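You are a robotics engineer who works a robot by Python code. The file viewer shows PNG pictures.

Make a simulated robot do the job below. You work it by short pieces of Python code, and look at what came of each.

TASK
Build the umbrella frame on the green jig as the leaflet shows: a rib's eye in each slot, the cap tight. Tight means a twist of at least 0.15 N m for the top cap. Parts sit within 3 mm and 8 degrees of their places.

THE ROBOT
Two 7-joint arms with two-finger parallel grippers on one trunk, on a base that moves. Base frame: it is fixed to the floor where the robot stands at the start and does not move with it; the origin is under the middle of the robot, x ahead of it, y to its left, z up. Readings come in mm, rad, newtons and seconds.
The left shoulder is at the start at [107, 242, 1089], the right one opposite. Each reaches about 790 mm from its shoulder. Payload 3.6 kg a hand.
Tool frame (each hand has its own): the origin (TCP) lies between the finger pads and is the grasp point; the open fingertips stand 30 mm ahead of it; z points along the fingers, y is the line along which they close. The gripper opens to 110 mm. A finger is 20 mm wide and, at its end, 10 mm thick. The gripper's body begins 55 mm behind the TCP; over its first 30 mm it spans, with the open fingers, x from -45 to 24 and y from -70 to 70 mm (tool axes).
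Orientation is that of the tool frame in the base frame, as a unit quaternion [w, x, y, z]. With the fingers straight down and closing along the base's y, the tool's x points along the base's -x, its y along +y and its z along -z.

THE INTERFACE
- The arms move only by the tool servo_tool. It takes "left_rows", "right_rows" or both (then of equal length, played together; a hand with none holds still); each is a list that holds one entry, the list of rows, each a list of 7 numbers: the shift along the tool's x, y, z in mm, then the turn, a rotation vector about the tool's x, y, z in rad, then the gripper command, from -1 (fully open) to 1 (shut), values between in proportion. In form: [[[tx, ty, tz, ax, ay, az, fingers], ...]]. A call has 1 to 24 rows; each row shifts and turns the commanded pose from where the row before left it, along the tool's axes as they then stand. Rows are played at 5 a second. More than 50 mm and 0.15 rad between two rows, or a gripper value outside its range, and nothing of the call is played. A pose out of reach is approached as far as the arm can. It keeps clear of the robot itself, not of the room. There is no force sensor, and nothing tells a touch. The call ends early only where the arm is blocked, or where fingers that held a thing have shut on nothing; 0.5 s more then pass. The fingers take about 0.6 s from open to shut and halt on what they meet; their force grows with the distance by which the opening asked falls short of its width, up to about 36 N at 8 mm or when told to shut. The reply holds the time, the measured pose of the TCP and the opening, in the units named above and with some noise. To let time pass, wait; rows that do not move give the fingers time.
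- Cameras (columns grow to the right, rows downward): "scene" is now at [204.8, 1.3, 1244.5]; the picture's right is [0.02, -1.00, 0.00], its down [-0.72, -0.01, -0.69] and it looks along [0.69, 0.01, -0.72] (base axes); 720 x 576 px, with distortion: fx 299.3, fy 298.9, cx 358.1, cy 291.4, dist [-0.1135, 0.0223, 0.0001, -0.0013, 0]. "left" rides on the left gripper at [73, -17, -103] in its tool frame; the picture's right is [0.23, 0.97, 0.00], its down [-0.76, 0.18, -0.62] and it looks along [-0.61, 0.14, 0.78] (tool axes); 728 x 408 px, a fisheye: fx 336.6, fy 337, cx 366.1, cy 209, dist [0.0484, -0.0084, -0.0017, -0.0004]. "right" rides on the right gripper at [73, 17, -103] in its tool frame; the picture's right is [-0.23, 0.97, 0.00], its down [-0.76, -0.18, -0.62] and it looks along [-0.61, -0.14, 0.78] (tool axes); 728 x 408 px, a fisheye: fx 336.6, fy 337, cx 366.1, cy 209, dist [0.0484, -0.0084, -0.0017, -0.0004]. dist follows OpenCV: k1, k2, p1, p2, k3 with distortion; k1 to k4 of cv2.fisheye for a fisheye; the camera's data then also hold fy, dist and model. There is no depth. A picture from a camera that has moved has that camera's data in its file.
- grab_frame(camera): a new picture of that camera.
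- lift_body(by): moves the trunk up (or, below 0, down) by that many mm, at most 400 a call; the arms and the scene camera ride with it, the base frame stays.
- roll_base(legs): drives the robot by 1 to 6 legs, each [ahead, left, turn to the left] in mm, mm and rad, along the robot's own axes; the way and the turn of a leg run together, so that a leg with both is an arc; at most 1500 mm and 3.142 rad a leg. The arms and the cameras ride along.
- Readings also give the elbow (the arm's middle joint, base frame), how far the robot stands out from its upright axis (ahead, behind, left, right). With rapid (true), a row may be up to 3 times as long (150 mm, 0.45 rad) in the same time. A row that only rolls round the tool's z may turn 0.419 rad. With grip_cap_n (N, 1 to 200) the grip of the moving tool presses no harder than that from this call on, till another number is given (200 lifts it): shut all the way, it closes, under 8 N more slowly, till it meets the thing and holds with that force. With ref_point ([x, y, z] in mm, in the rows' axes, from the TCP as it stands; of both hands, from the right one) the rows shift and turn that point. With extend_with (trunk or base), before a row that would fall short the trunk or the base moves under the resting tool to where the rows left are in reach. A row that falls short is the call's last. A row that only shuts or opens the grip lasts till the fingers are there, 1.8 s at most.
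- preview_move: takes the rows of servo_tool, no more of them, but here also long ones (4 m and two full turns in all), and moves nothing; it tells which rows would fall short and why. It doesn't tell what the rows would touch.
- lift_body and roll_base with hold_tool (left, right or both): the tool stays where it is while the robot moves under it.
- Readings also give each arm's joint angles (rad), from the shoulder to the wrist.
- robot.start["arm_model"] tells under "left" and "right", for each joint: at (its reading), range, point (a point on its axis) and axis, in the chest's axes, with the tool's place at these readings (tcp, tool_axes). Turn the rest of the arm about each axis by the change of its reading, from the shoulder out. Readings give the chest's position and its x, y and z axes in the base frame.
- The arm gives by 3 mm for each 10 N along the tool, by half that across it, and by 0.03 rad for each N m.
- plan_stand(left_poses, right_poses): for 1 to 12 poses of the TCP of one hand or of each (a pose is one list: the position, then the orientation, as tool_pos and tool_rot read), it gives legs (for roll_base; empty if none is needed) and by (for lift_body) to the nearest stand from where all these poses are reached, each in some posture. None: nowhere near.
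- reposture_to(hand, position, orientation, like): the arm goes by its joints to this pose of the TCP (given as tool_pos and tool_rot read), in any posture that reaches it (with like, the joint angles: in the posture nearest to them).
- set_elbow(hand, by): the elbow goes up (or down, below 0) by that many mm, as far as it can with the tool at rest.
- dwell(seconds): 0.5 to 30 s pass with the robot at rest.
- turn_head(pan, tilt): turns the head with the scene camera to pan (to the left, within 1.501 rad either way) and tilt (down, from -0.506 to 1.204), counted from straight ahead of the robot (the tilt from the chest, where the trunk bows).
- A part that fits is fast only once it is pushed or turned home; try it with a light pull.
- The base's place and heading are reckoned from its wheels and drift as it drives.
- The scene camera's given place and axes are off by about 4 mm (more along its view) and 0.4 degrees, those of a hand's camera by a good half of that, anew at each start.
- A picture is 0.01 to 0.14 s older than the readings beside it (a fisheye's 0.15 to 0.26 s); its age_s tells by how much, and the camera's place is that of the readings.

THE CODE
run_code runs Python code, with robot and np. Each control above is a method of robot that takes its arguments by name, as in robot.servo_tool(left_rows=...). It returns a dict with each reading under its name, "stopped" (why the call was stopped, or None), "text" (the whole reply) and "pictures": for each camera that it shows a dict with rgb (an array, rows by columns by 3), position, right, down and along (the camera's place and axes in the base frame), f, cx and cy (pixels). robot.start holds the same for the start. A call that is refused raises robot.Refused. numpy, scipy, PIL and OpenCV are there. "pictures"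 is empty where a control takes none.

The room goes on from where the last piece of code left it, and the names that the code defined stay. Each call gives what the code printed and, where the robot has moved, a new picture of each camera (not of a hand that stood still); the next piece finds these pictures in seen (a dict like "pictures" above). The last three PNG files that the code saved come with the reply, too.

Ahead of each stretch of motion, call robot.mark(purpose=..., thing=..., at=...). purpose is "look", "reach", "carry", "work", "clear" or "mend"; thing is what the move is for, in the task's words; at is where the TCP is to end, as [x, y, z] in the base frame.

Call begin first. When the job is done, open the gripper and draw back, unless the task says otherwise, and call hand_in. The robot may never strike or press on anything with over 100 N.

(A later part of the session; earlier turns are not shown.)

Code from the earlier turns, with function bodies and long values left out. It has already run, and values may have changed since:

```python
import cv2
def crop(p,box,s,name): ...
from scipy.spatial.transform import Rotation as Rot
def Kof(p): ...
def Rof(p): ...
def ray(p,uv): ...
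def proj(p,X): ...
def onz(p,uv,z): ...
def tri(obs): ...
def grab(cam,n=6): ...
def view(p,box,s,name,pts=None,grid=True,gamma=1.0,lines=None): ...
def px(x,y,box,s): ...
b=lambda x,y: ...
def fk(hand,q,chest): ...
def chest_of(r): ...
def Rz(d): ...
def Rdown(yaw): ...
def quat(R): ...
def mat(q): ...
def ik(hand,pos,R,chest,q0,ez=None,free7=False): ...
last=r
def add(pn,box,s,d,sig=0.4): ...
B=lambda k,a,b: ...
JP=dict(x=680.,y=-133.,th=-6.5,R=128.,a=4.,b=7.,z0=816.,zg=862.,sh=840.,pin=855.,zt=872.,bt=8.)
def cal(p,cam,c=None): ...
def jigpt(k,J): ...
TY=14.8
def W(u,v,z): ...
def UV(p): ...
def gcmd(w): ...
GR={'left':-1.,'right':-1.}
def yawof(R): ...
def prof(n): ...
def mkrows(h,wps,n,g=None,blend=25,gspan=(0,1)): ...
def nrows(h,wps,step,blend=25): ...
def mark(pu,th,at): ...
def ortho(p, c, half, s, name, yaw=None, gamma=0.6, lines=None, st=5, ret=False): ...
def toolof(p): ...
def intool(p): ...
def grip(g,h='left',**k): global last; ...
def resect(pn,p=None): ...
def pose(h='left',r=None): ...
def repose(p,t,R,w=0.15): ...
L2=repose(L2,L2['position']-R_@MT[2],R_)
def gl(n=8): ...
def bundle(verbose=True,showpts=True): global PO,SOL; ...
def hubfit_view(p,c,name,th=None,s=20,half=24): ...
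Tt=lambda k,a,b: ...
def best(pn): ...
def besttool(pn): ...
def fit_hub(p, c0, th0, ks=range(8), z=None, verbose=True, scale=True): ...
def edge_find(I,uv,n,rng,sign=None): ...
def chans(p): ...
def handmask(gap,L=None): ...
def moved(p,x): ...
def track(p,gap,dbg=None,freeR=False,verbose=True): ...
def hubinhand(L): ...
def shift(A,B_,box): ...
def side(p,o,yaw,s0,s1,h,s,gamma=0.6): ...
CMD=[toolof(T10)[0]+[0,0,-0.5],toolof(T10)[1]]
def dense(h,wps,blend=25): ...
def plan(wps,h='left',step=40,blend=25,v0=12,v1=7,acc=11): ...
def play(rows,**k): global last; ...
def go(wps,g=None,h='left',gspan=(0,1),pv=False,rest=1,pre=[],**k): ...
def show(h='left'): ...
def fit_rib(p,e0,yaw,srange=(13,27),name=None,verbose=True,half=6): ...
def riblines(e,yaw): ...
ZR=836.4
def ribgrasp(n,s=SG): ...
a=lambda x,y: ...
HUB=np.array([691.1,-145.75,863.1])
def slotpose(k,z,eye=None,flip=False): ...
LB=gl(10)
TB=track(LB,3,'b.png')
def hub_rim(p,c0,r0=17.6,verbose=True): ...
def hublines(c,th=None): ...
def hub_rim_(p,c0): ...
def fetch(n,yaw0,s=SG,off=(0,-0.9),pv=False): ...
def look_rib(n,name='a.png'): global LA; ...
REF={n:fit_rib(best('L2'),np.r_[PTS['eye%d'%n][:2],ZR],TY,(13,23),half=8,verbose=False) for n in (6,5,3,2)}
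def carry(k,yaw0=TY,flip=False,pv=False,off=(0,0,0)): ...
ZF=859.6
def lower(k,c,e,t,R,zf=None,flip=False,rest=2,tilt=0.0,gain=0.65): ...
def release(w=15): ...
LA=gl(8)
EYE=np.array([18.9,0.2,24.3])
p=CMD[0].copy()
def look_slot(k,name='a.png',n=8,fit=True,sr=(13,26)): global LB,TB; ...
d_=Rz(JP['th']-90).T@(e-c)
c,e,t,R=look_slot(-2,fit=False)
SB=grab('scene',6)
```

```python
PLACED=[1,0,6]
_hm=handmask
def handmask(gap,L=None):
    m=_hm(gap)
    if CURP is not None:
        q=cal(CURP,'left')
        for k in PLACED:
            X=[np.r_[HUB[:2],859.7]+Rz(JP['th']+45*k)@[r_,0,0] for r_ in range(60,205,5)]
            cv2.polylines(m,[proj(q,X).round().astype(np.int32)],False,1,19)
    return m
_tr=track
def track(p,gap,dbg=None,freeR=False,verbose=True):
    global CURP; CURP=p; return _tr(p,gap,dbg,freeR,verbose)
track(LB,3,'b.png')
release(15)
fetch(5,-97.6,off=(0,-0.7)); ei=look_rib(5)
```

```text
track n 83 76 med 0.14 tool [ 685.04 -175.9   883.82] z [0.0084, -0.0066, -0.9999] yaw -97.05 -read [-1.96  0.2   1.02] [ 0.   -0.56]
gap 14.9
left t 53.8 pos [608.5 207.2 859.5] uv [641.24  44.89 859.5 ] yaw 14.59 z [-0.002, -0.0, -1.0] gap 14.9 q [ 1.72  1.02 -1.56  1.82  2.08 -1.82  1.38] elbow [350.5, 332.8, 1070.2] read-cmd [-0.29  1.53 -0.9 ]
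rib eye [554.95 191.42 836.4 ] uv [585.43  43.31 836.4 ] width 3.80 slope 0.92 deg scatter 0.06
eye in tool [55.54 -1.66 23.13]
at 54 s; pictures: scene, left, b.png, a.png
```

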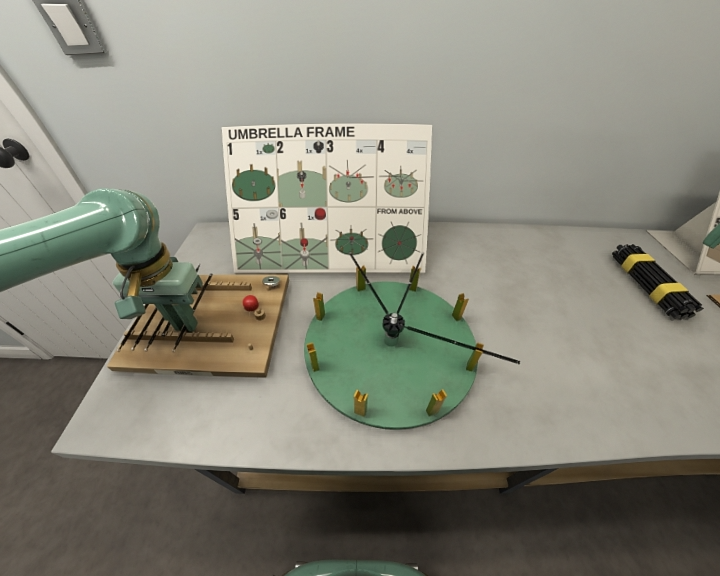

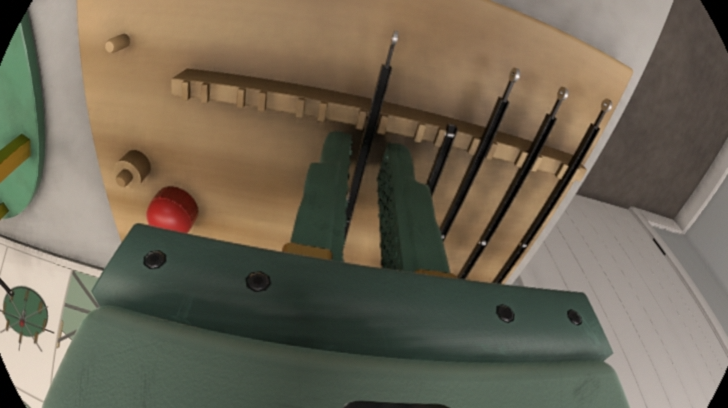

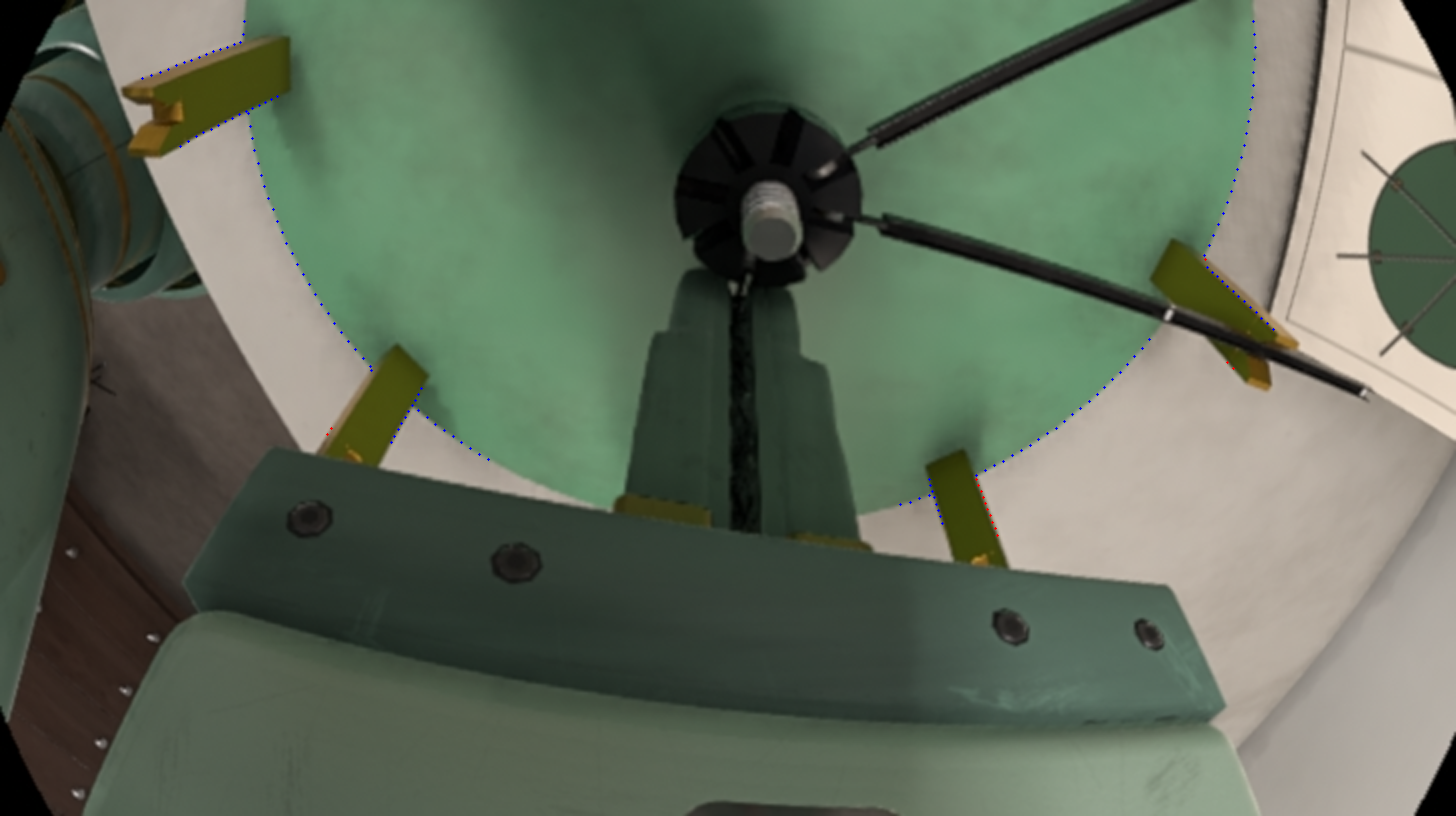

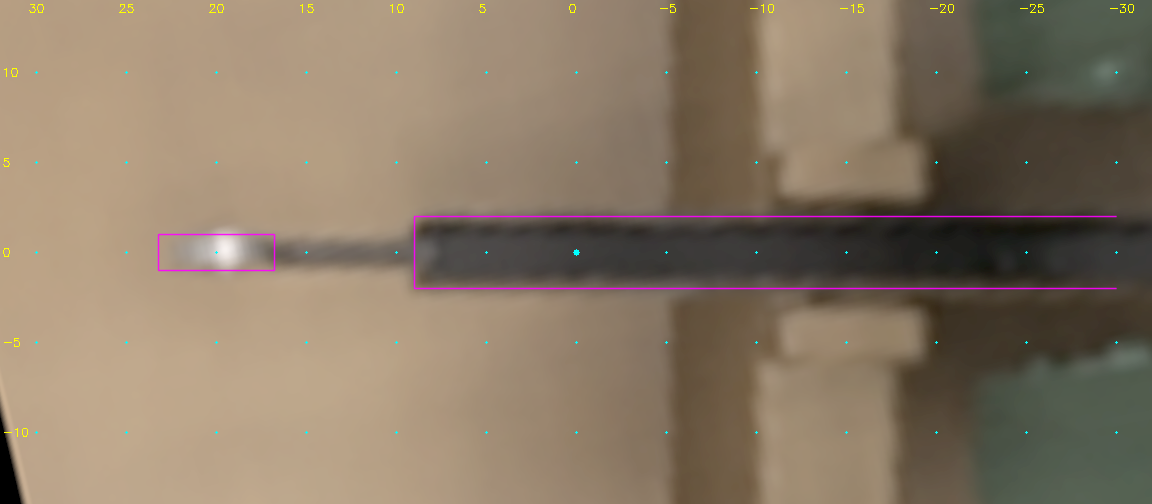

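```python
def take(n,ei,others=(3,2)):
    global EYE
    dy=0.7*(ei[1]-0.1)
    play({'left':([[0,dy,0,0,0,0,GR['left']]] if abs(dy)>0.5 else [])+[[0,0,0,0,0,0,1]]}); show()
    assert 2<last['left_finger_gap']<4.5
    ei=look_rib(n,None); cA=cal(LA,'left')
    for m in others:
        e_=fit_rib(cA,REF[m],TY,(13,23),half=8,verbose=False); print(m,UV(e_-REF[m]),UV(e_-cA['position']))
    tq=intool(L2)['position']; EYE=tq+(ei-tq)*(24.25-tq[2])/(ei[2]-tq[2]); print('EYE',EYE)
take(5,ei)
carry(-1); c,e,t,R=look_slot(-1)
```

```text
left t 54.5 pos [608.5 206.7 860.3] uv [641.11  44.4  860.3 ] yaw 14.70 z [-0.002, -0.0, -1.0] gap 2.8 q [ 1.72  1.02 -1.56  1.82  2.08 -1.83  1.39] elbow [350.5, 332.8, 1070.2] read-cmd [-0.6   2.22 -0.1 ]
rib eye [554.91 192.47 836.4 ] uv [585.67  44.34 836.4 ] width 3.80 slope 0.32 deg scatter 0.03
eye in tool [55.27 -0.05 23.84]
3 [-0.49 -0.    0.  ] [  18.42   66.32 -126.65]
2 [-0.34 -0.2   0.  ] [  18.42   91.21 -126.65]
EYE [55.21  0.   24.25]
left t 58.4 pos [ 733.7 -198.9  896.5] uv [ 658.55 -379.72  896.5 ] yaw -52.46 z [-0.001, 0.003, -1.0] gap 2.8 q [ 1.73 -0.24 -1.43  0.97  2.09 -2.03  0.71] elbow [540.1, 21.3, 1068.8] read-cmd [1.97 0.03 0.75]
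track n 87 74 med 0.10 tool [ 732.88 -199.52  896.69] z [-0.0007, -0.001, -1.0] yaw -52.57 -read [-0.82 -0.62  0.19] [-0.   -0.21]
hub rim [ 691.01 -145.52  863.1 ] r 18.20 n 59 med 0.05
eye in tool [55.1   0.   24.25] eye rel hub (r,t,z) [13.23  0.42  9.32] z 872.42 by grasp [13.12  0.42  9.32] yaw err 0.07 actual-cmd [ 1.15 -0.59  0.94] [-1.02  0.74  1.22]
at 58 s; pictures: scene, left, a.png
```

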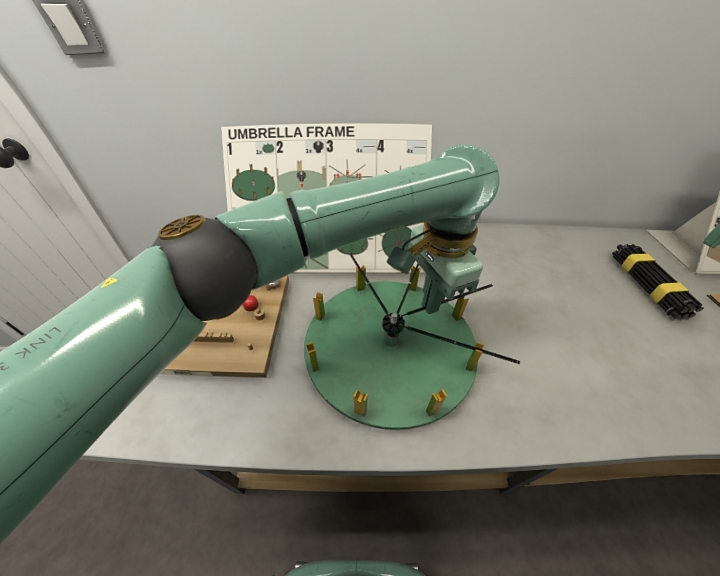

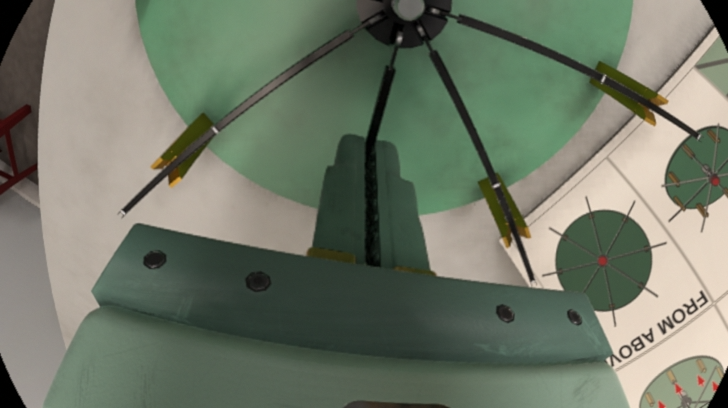

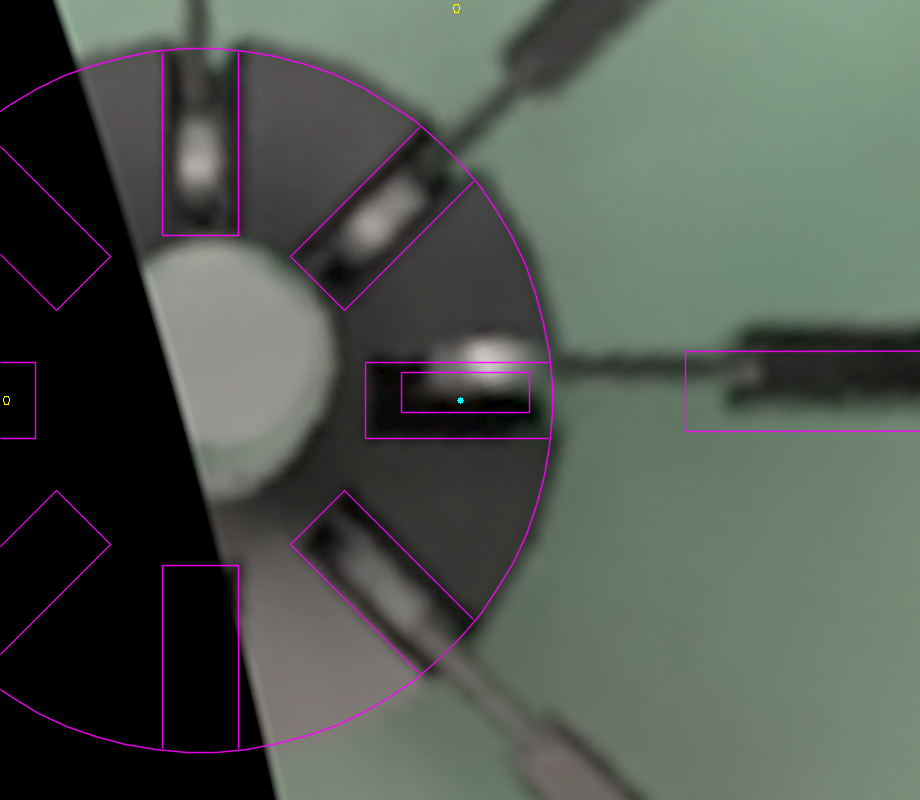

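```python
lower(-1,c,e,t,R,gain=0.62,zf=859.7); c,e,t,R=look_slot(-1)
```

```text
left t 59.9 pos [ 731.6 -197.9  883.5] uv [ 656.78 -378.22  883.5 ] yaw -52.46 z [-0.001, 0.003, -1.0] gap 2.8 q [ 1.71 -0.24 -1.44  0.98  2.06 -2.01  0.7 ] elbow [538.8, 19.1, 1058.8] read-cmd [0.57 0.6  0.47]
track n 86 67 med 0.10 tool [ 731.82 -198.81  884.9 ] z [0.0001, -0.0025, -1.0] yaw -52.59 -read [ 0.22 -0.91  1.4 ] [-0.   -0.18]
hub rim [ 691.31 -145.69  863.1 ] r 18.18 n 61 med 0.05
eye in tool [55.25  0.08 24.25] eye rel hub (r,t,z) [11.6  -0.04 -2.56] z 860.54 by grasp [11.64 -0.12 -2.56] yaw err 0.05 actual-cmd [ 0.79 -0.31  1.87] [-2.47 -0.11  1.66]
at 60 s; pictures: scene, left, a.png
```

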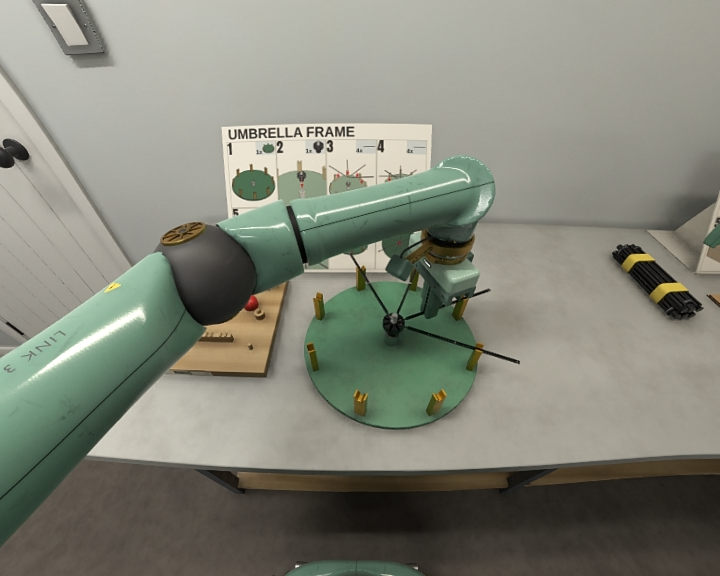

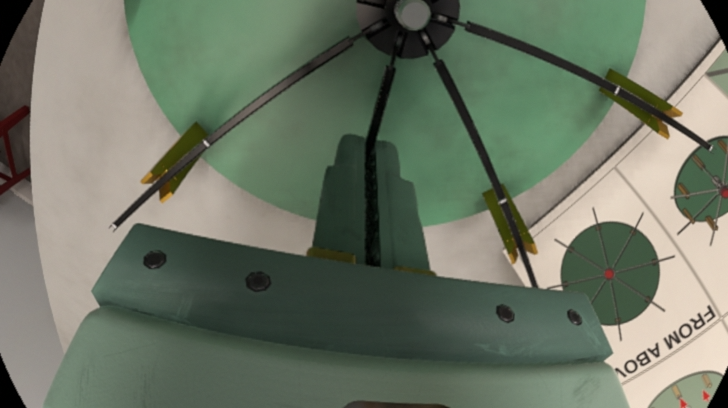

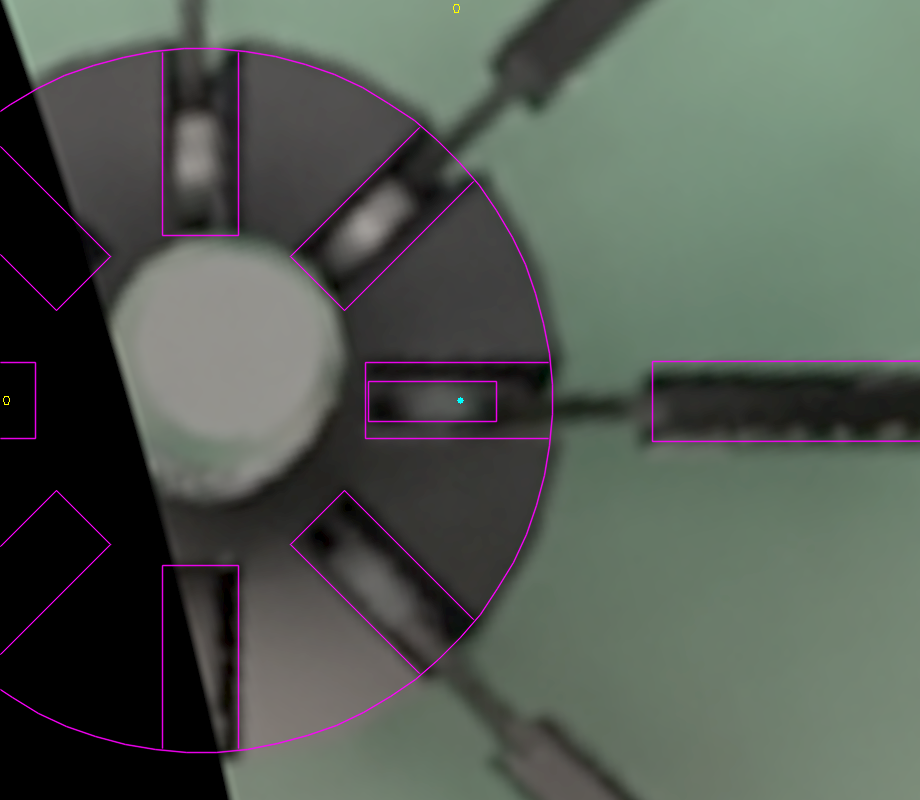

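```python
PLACED.append(7); release(15)
fetch(3,-52.6,off=(0,-1.4)); ei=look_rib(3)
```

```text
gap 15.0
left t 64.6 pos [596.3 254.9 867.4] uv [641.63  94.12 867.4 ] yaw 14.70 z [0.009, -0.005, -1.0] gap 14.3 q [ 1.71  1.12 -1.54  1.77  2.1  -1.83  1.24] elbow [321.9, 345.1, 1073.9] read-cmd [0.05 1.32 7.  ]
rib eye [542.42 239.97 836.4 ] uv [585.72  93.45 836.4 ] width 3.80 slope 0.09 deg scatter 0.04
eye in tool [55.9  -0.6  30.58]
at 65 s; pictures: scene, left, a.png
```

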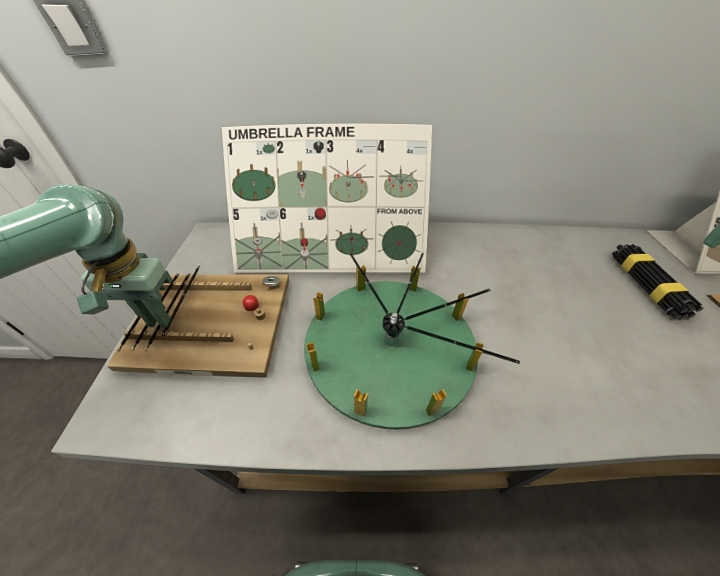

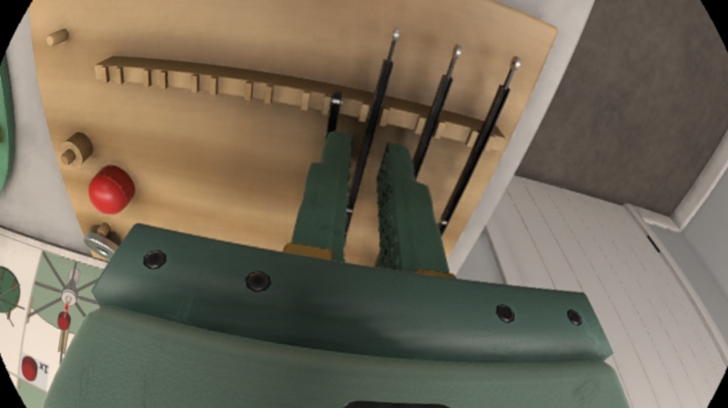

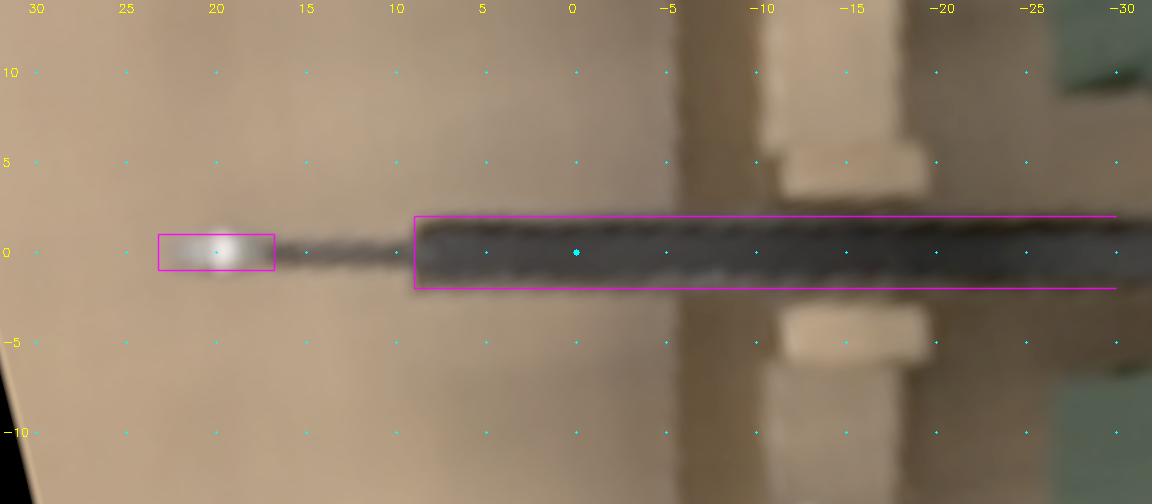

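```python
cA=cal(LA,'left'); t,R=toolof(LA)
ortho(cA,np.r_[t[:2],ZR]+W(-15,0,0),(25,35),15,'a.png');
tq=intool(LA); print([onz(tq,px(*q,(290,110),6),28) for q in [(383,150),(225,170),(580,192),(712,245)]])
```

```text
[array([10.81, -7.24, 28.  ]), array([  6.77, -18.01,  28.  ]), array([10.75,  7.31, 28.  ]), array([ 8.84, 17.91, 28.  ])]
at 65 s; pictures: a.png
```

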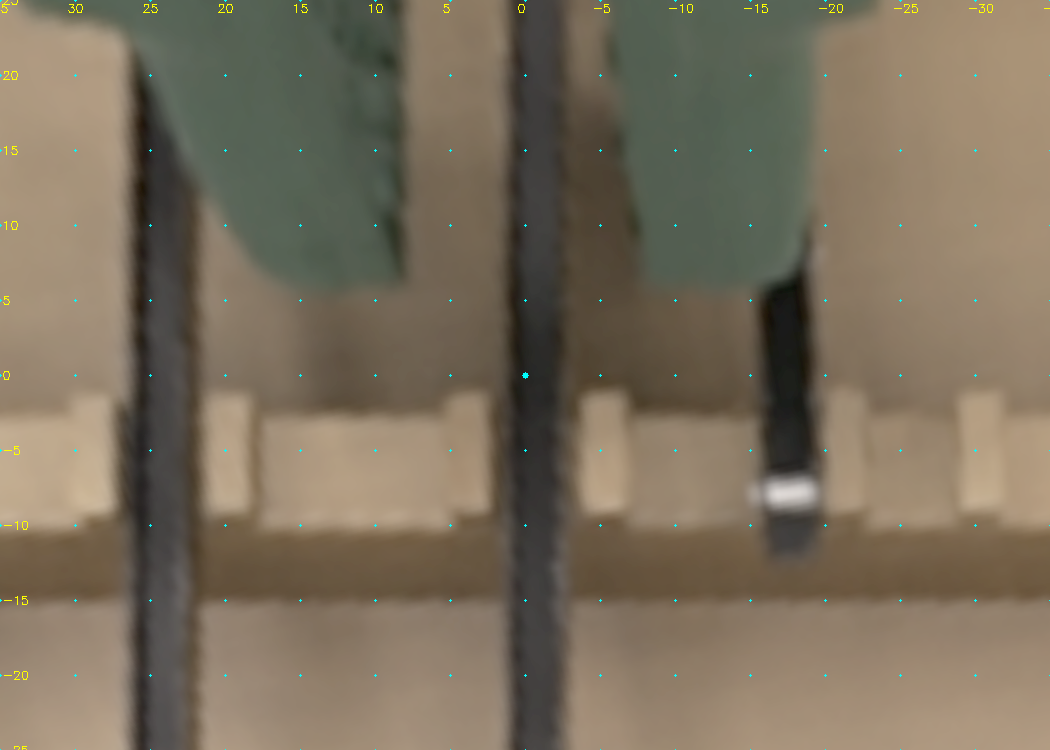

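```python
mark('mend','rib',CMD[0]+W(0,2.1,0))
play({'left':[[0,0,-5,0,0,0,GR['left']],[0,0.3,-4.5,0,0,0,GR['left']],[0,1.8,0,0,0,0,gcmd(12)],[0,0,0,0,0,0,gcmd(12)],[0,0,0,0,0,0,gcmd(12)]]}); show()
ei=look_rib(3,None); cA=cal(LA,'left'); t,R=toolof(LA)
ortho(cA,np.r_[t[:2],ZR]+W(-15,0,0),(25,35),15,'a.png');
```

```text
left t 65.6 pos [595.3 256.4 869.5] uv [641.05  95.83 869.5 ] yaw 14.70 z [-0.0, 0.002, -1.0] gap 11.5 q [ 1.72  1.12 -1.54  1.78  2.1  -1.85  1.25] elbow [319.9, 341.8, 1074.4] read-cmd [-0.41  0.79 -0.4 ]
rib eye [542.55 240.78 836.4 ] uv [586.06  94.2  836.4 ] width 3.90 slope 0.37 deg scatter 0.03
eye in tool [55.   -1.84 32.84]
at 66 s; pictures: scene, a.png
```

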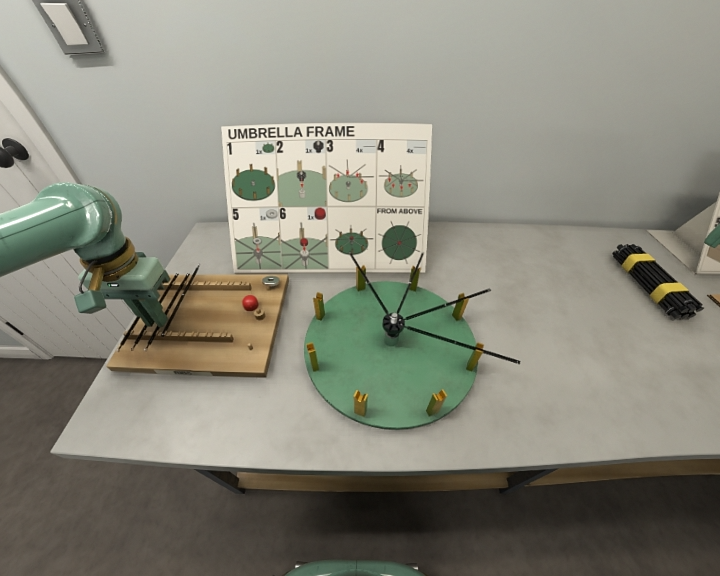

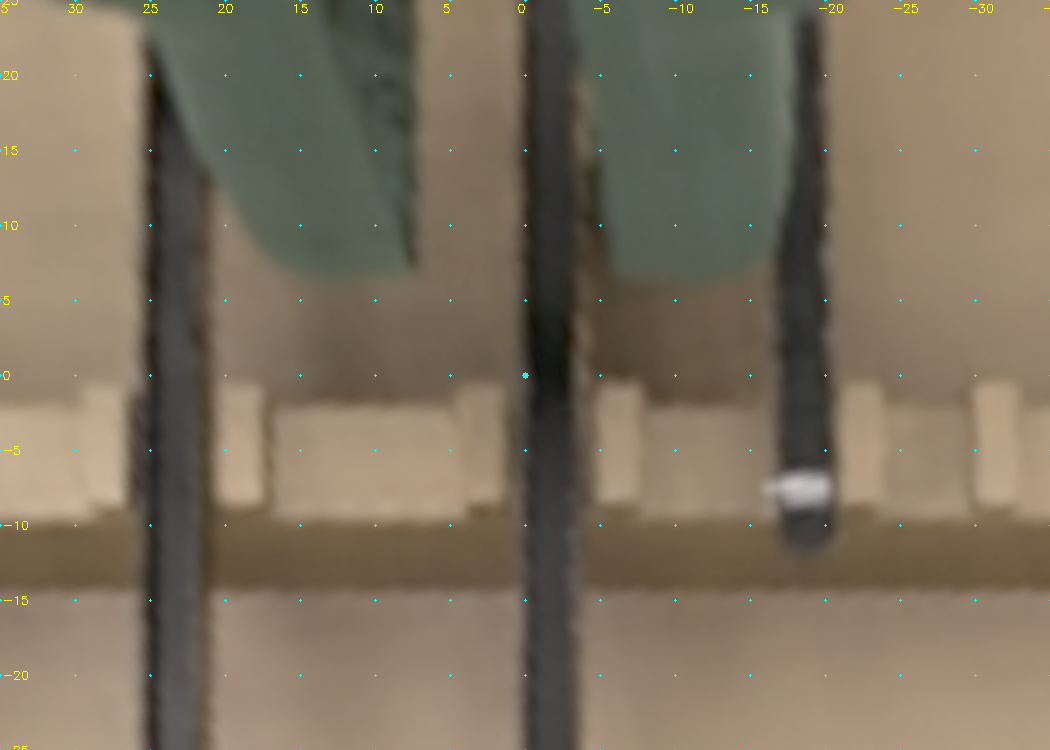

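```python
mark('reach','rib',CMD[0]+W(0,1.1,-9.5)); g_=GR['left']
play({'left':[[0,1.1,0.2,0,0,0,g_],[0,0,2,0,0,0,g_],[0,0,3.7,0,0,0,g_],[0,0,3.6,0,0,0,g_],[0,0,0,0,0,0,g_]]}); show()
ei=look_rib(3,None); cA=cal(LA,'left'); t,R=toolof(LA)
ortho(cA,np.r_[t[:2],ZR]+W(-15,0,0),(25,35),15,'a.png');
```

```text
left t 66.8 pos [595.7 257.2 860.6] uv [641.64  96.5  860.6 ] yaw 14.70 z [-0.0, 0.002, -1.0] gap 11.5 q [ 1.7   1.12 -1.54  1.77  2.08 -1.83  1.24] elbow [318.7, 343.6, 1070.2] read-cmd [0.27 0.53 0.2 ]
rib eye [542.98 239.94 836.4 ] uv [586.25  93.28 836.4 ] width 3.75 slope 0.03 deg scatter 0.03
eye in tool [55.1  -3.55 23.84]
at 67 s; pictures: scene, left, a.png
```

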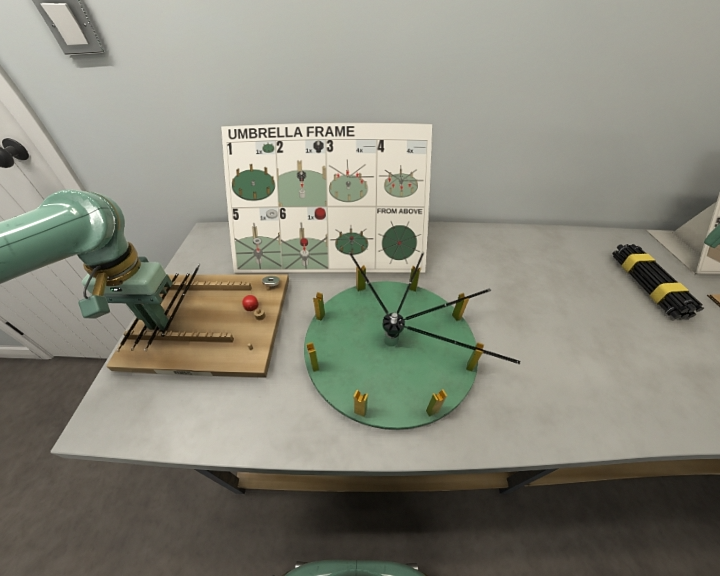

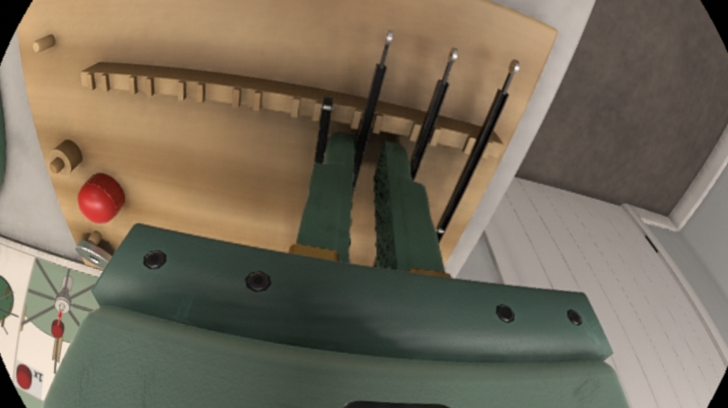

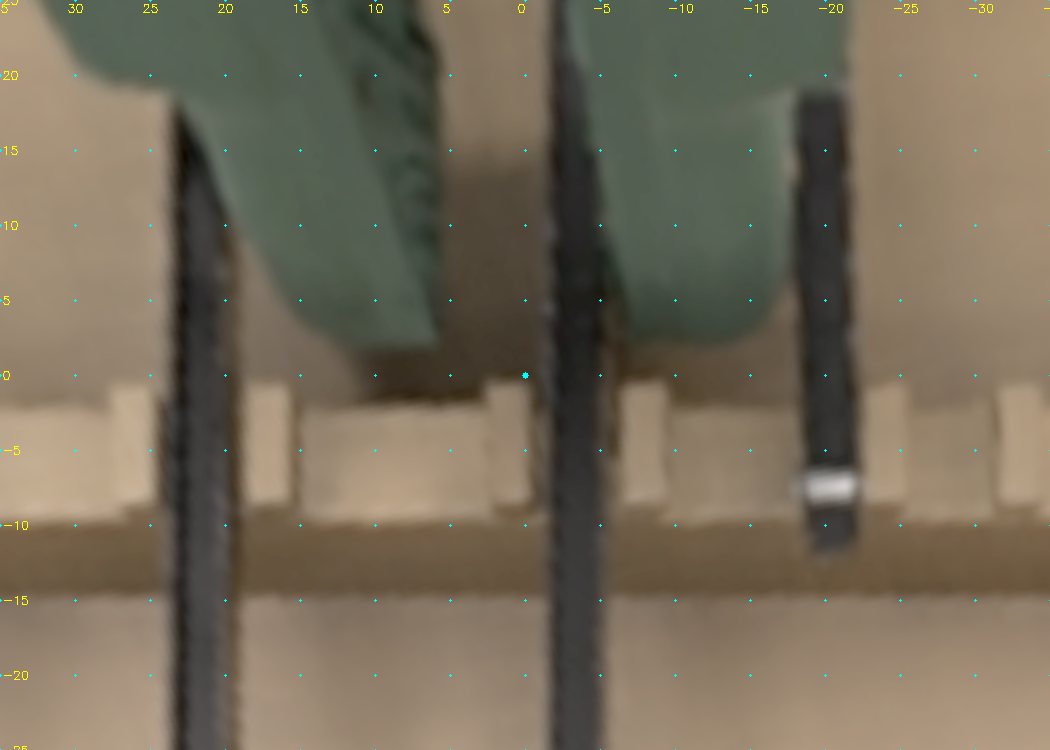

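```python
play({'left':[[0,-1.9,0,0,0,0,GR['left']],[0,-1.2,0,0,0,0,1],[0,0,0,0,0,0,1]]}); show()
ei=look_rib(3); tq=intool(L2)['position']; EYE=tq+(ei-tq)*(24.25-tq[2])/(ei[2]-tq[2]); print(EYE)
carry(2,pv=True);
```

```text
left t 67.5 pos [596.4 255.  860.6] uv [641.75  94.19 860.6 ] yaw 14.70 z [-0.0, 0.002, -1.0] gap 2.8 q [ 1.7   1.11 -1.54  1.78  2.08 -1.83  1.25] elbow [322.4, 345.8, 1070.7] read-cmd [0.18 1.33 0.2 ]
rib eye [543.09 241.13 836.4 ] uv [586.67  94.4  836.4 ] width 3.90 slope -0.16 deg scatter 0.03
eye in tool [54.89  0.03 23.85]
[54.83  0.08 24.25]
15 every row is in reach
at 68 s; pictures: scene, left, a.png
```

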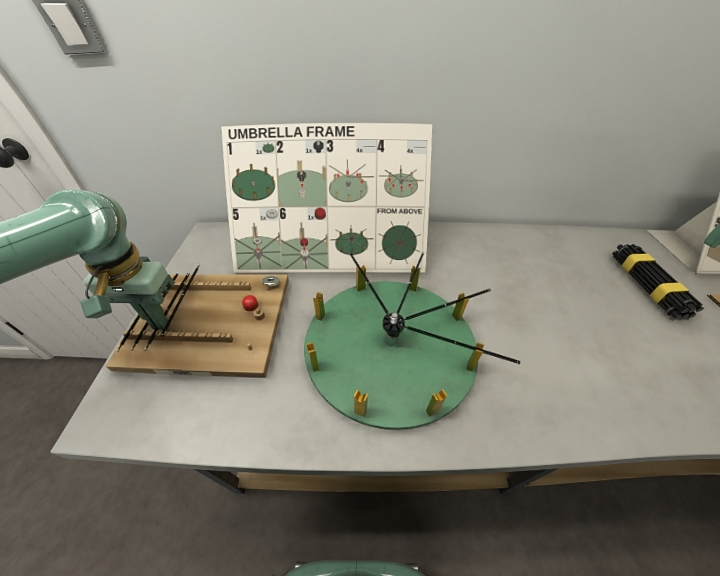

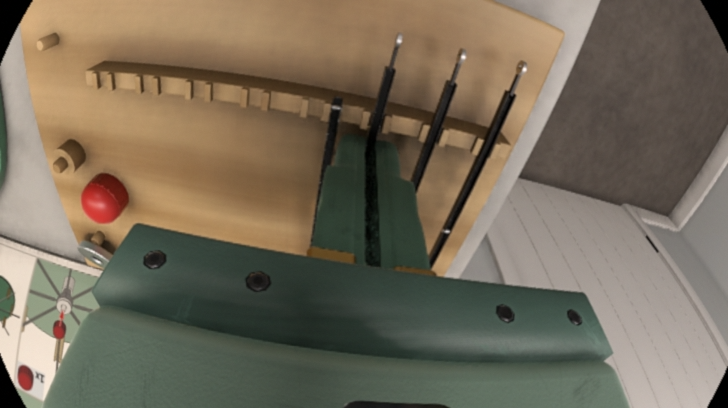

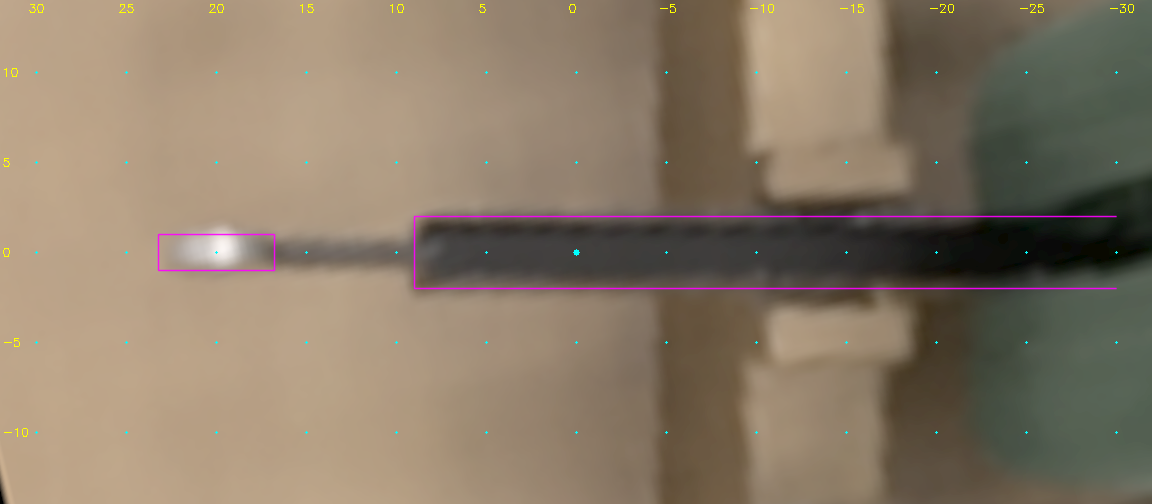

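```python
HUB[:2]=[691.1,-145.6]
carry(2,off=(-0.5,0.6,0)); c,e,t,R=look_slot(2)
```

```text
left t 71.0 pos [700.5 -78.  895.2] uv [ 657.34 -254.35  895.2 ] yaw 82.46 z [-0.003, -0.003, -1.0] gap 2.8 q [ 1.97  0.18 -1.79  1.46  2.25 -1.67  2.94] elbow [521.3, 145.5, 1131.6] read-cmd [ 0.93  0.77 -0.55]
track n 86 81 med 0.09 tool [699.35 -78.97 895.68] z [-0.0014, -0.0024, -1.0] yaw 82.25 -read [-1.15 -0.97  0.48] [-0.   -0.17]
hub rim [ 690.42 -146.02  863.1 ] r 18.10 n 65 med 0.03
eye in tool [54.6   0.23 24.25] eye rel hub (r,t,z) [12.99  0.43  8.47] z 871.57 by grasp [12.76  0.28  8.47] yaw err -0.11 actual-cmd [-0.22 -0.19 -0.07] [-2.39  1.43 -1.98]
at 71 s; pictures: scene, left, a.png
```

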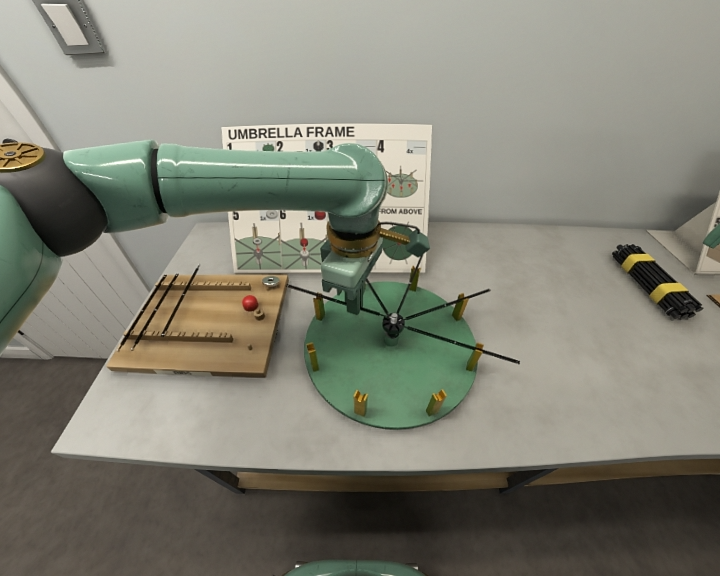

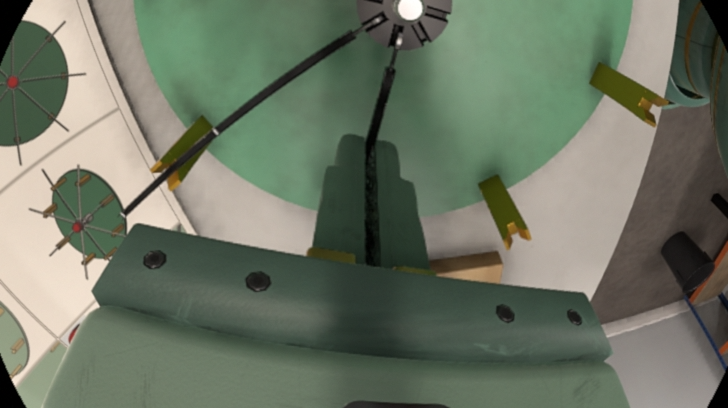

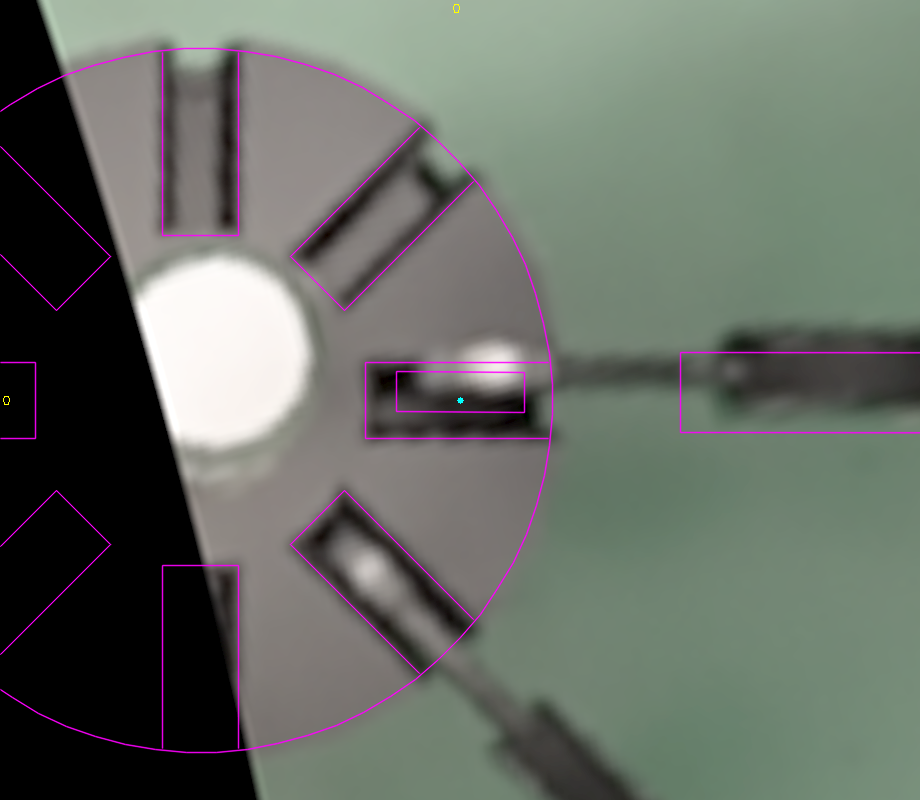

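```python
lower(2,c,e,t,R,gain=0.85,zf=859.6); c,e,t,R=look_slot(2)
```

```text
left t 72.3 pos [700.  -79.2 884.4] uv [ 656.55 -255.38  884.4 ] yaw 82.62 z [-0.002, -0.001, -1.0] gap 2.8 q [ 1.95  0.17 -1.8   1.46  2.23 -1.65  2.94] elbow [521.4, 146.3, 1122.2] read-cmd [0.24 0.44 0.62]
track n 87 82 med 0.11 tool [699.97 -79.83 884.51] z [0.0002, 0.0003, -1.0] yaw 82.34 -read [-0.03 -0.63  0.11] [-0.  -0.2]
hub rim [ 690.57 -145.92  863.1 ] r 18.13 n 69 med 0.04
eye in tool [54.82  0.13 24.25] eye rel hub (r,t,z) [11.94 -0.38 -2.86] z 860.24 by grasp [11.93 -0.43 -2.86] yaw err -0.02 actual-cmd [ 0.21 -0.19  0.73] [ 0.32 -0.23 -1.48]
at 72 s; pictures: scene, left, a.png
```

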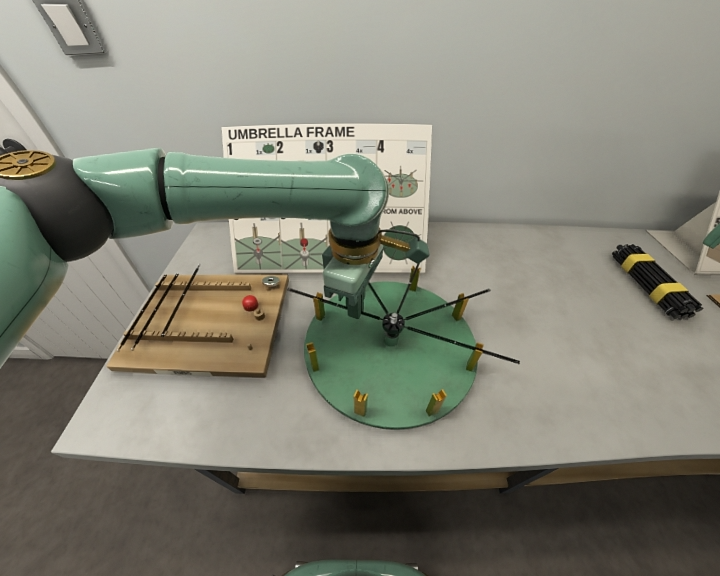

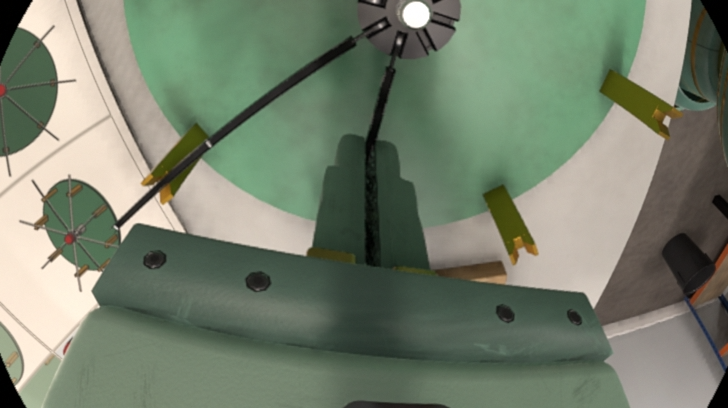

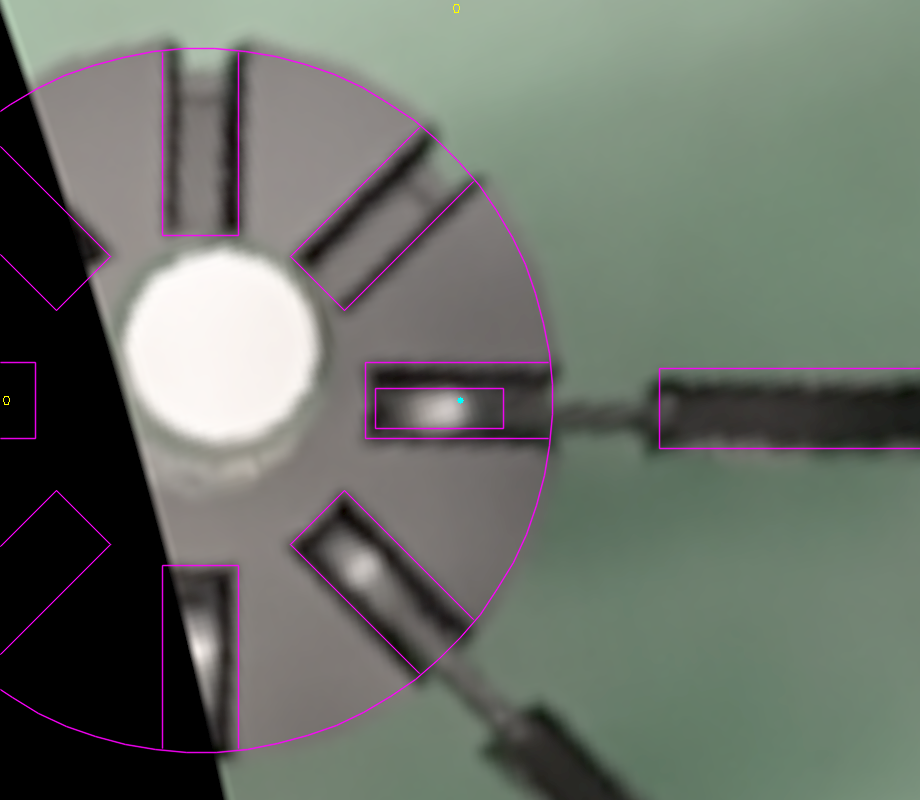

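```python
PLACED.append(2); release(15)
fetch(2,82.4,off=(0,-1.3)); ei=look_rib(2)
```

```text
gap 15.1
left t 76.8 pos [590.8 278.5 861.3] uv [642.34 118.34 861.3 ] yaw 14.70 z [0.0, -0.002, -1.0] gap 15.1 q [ 1.68  1.15 -1.52  1.74  2.08 -1.83  1.17] elbow [309.2, 346.8, 1073.1] read-cmd [0.97 0.62 0.9 ]
rib eye [536.9  264.65 836.4 ] uv [586.69 118.72 836.4 ] width 3.90 slope 0.97 deg scatter 0.05
eye in tool [55.3   0.24 24.63]
at 77 s; pictures: scene, left, a.png
```

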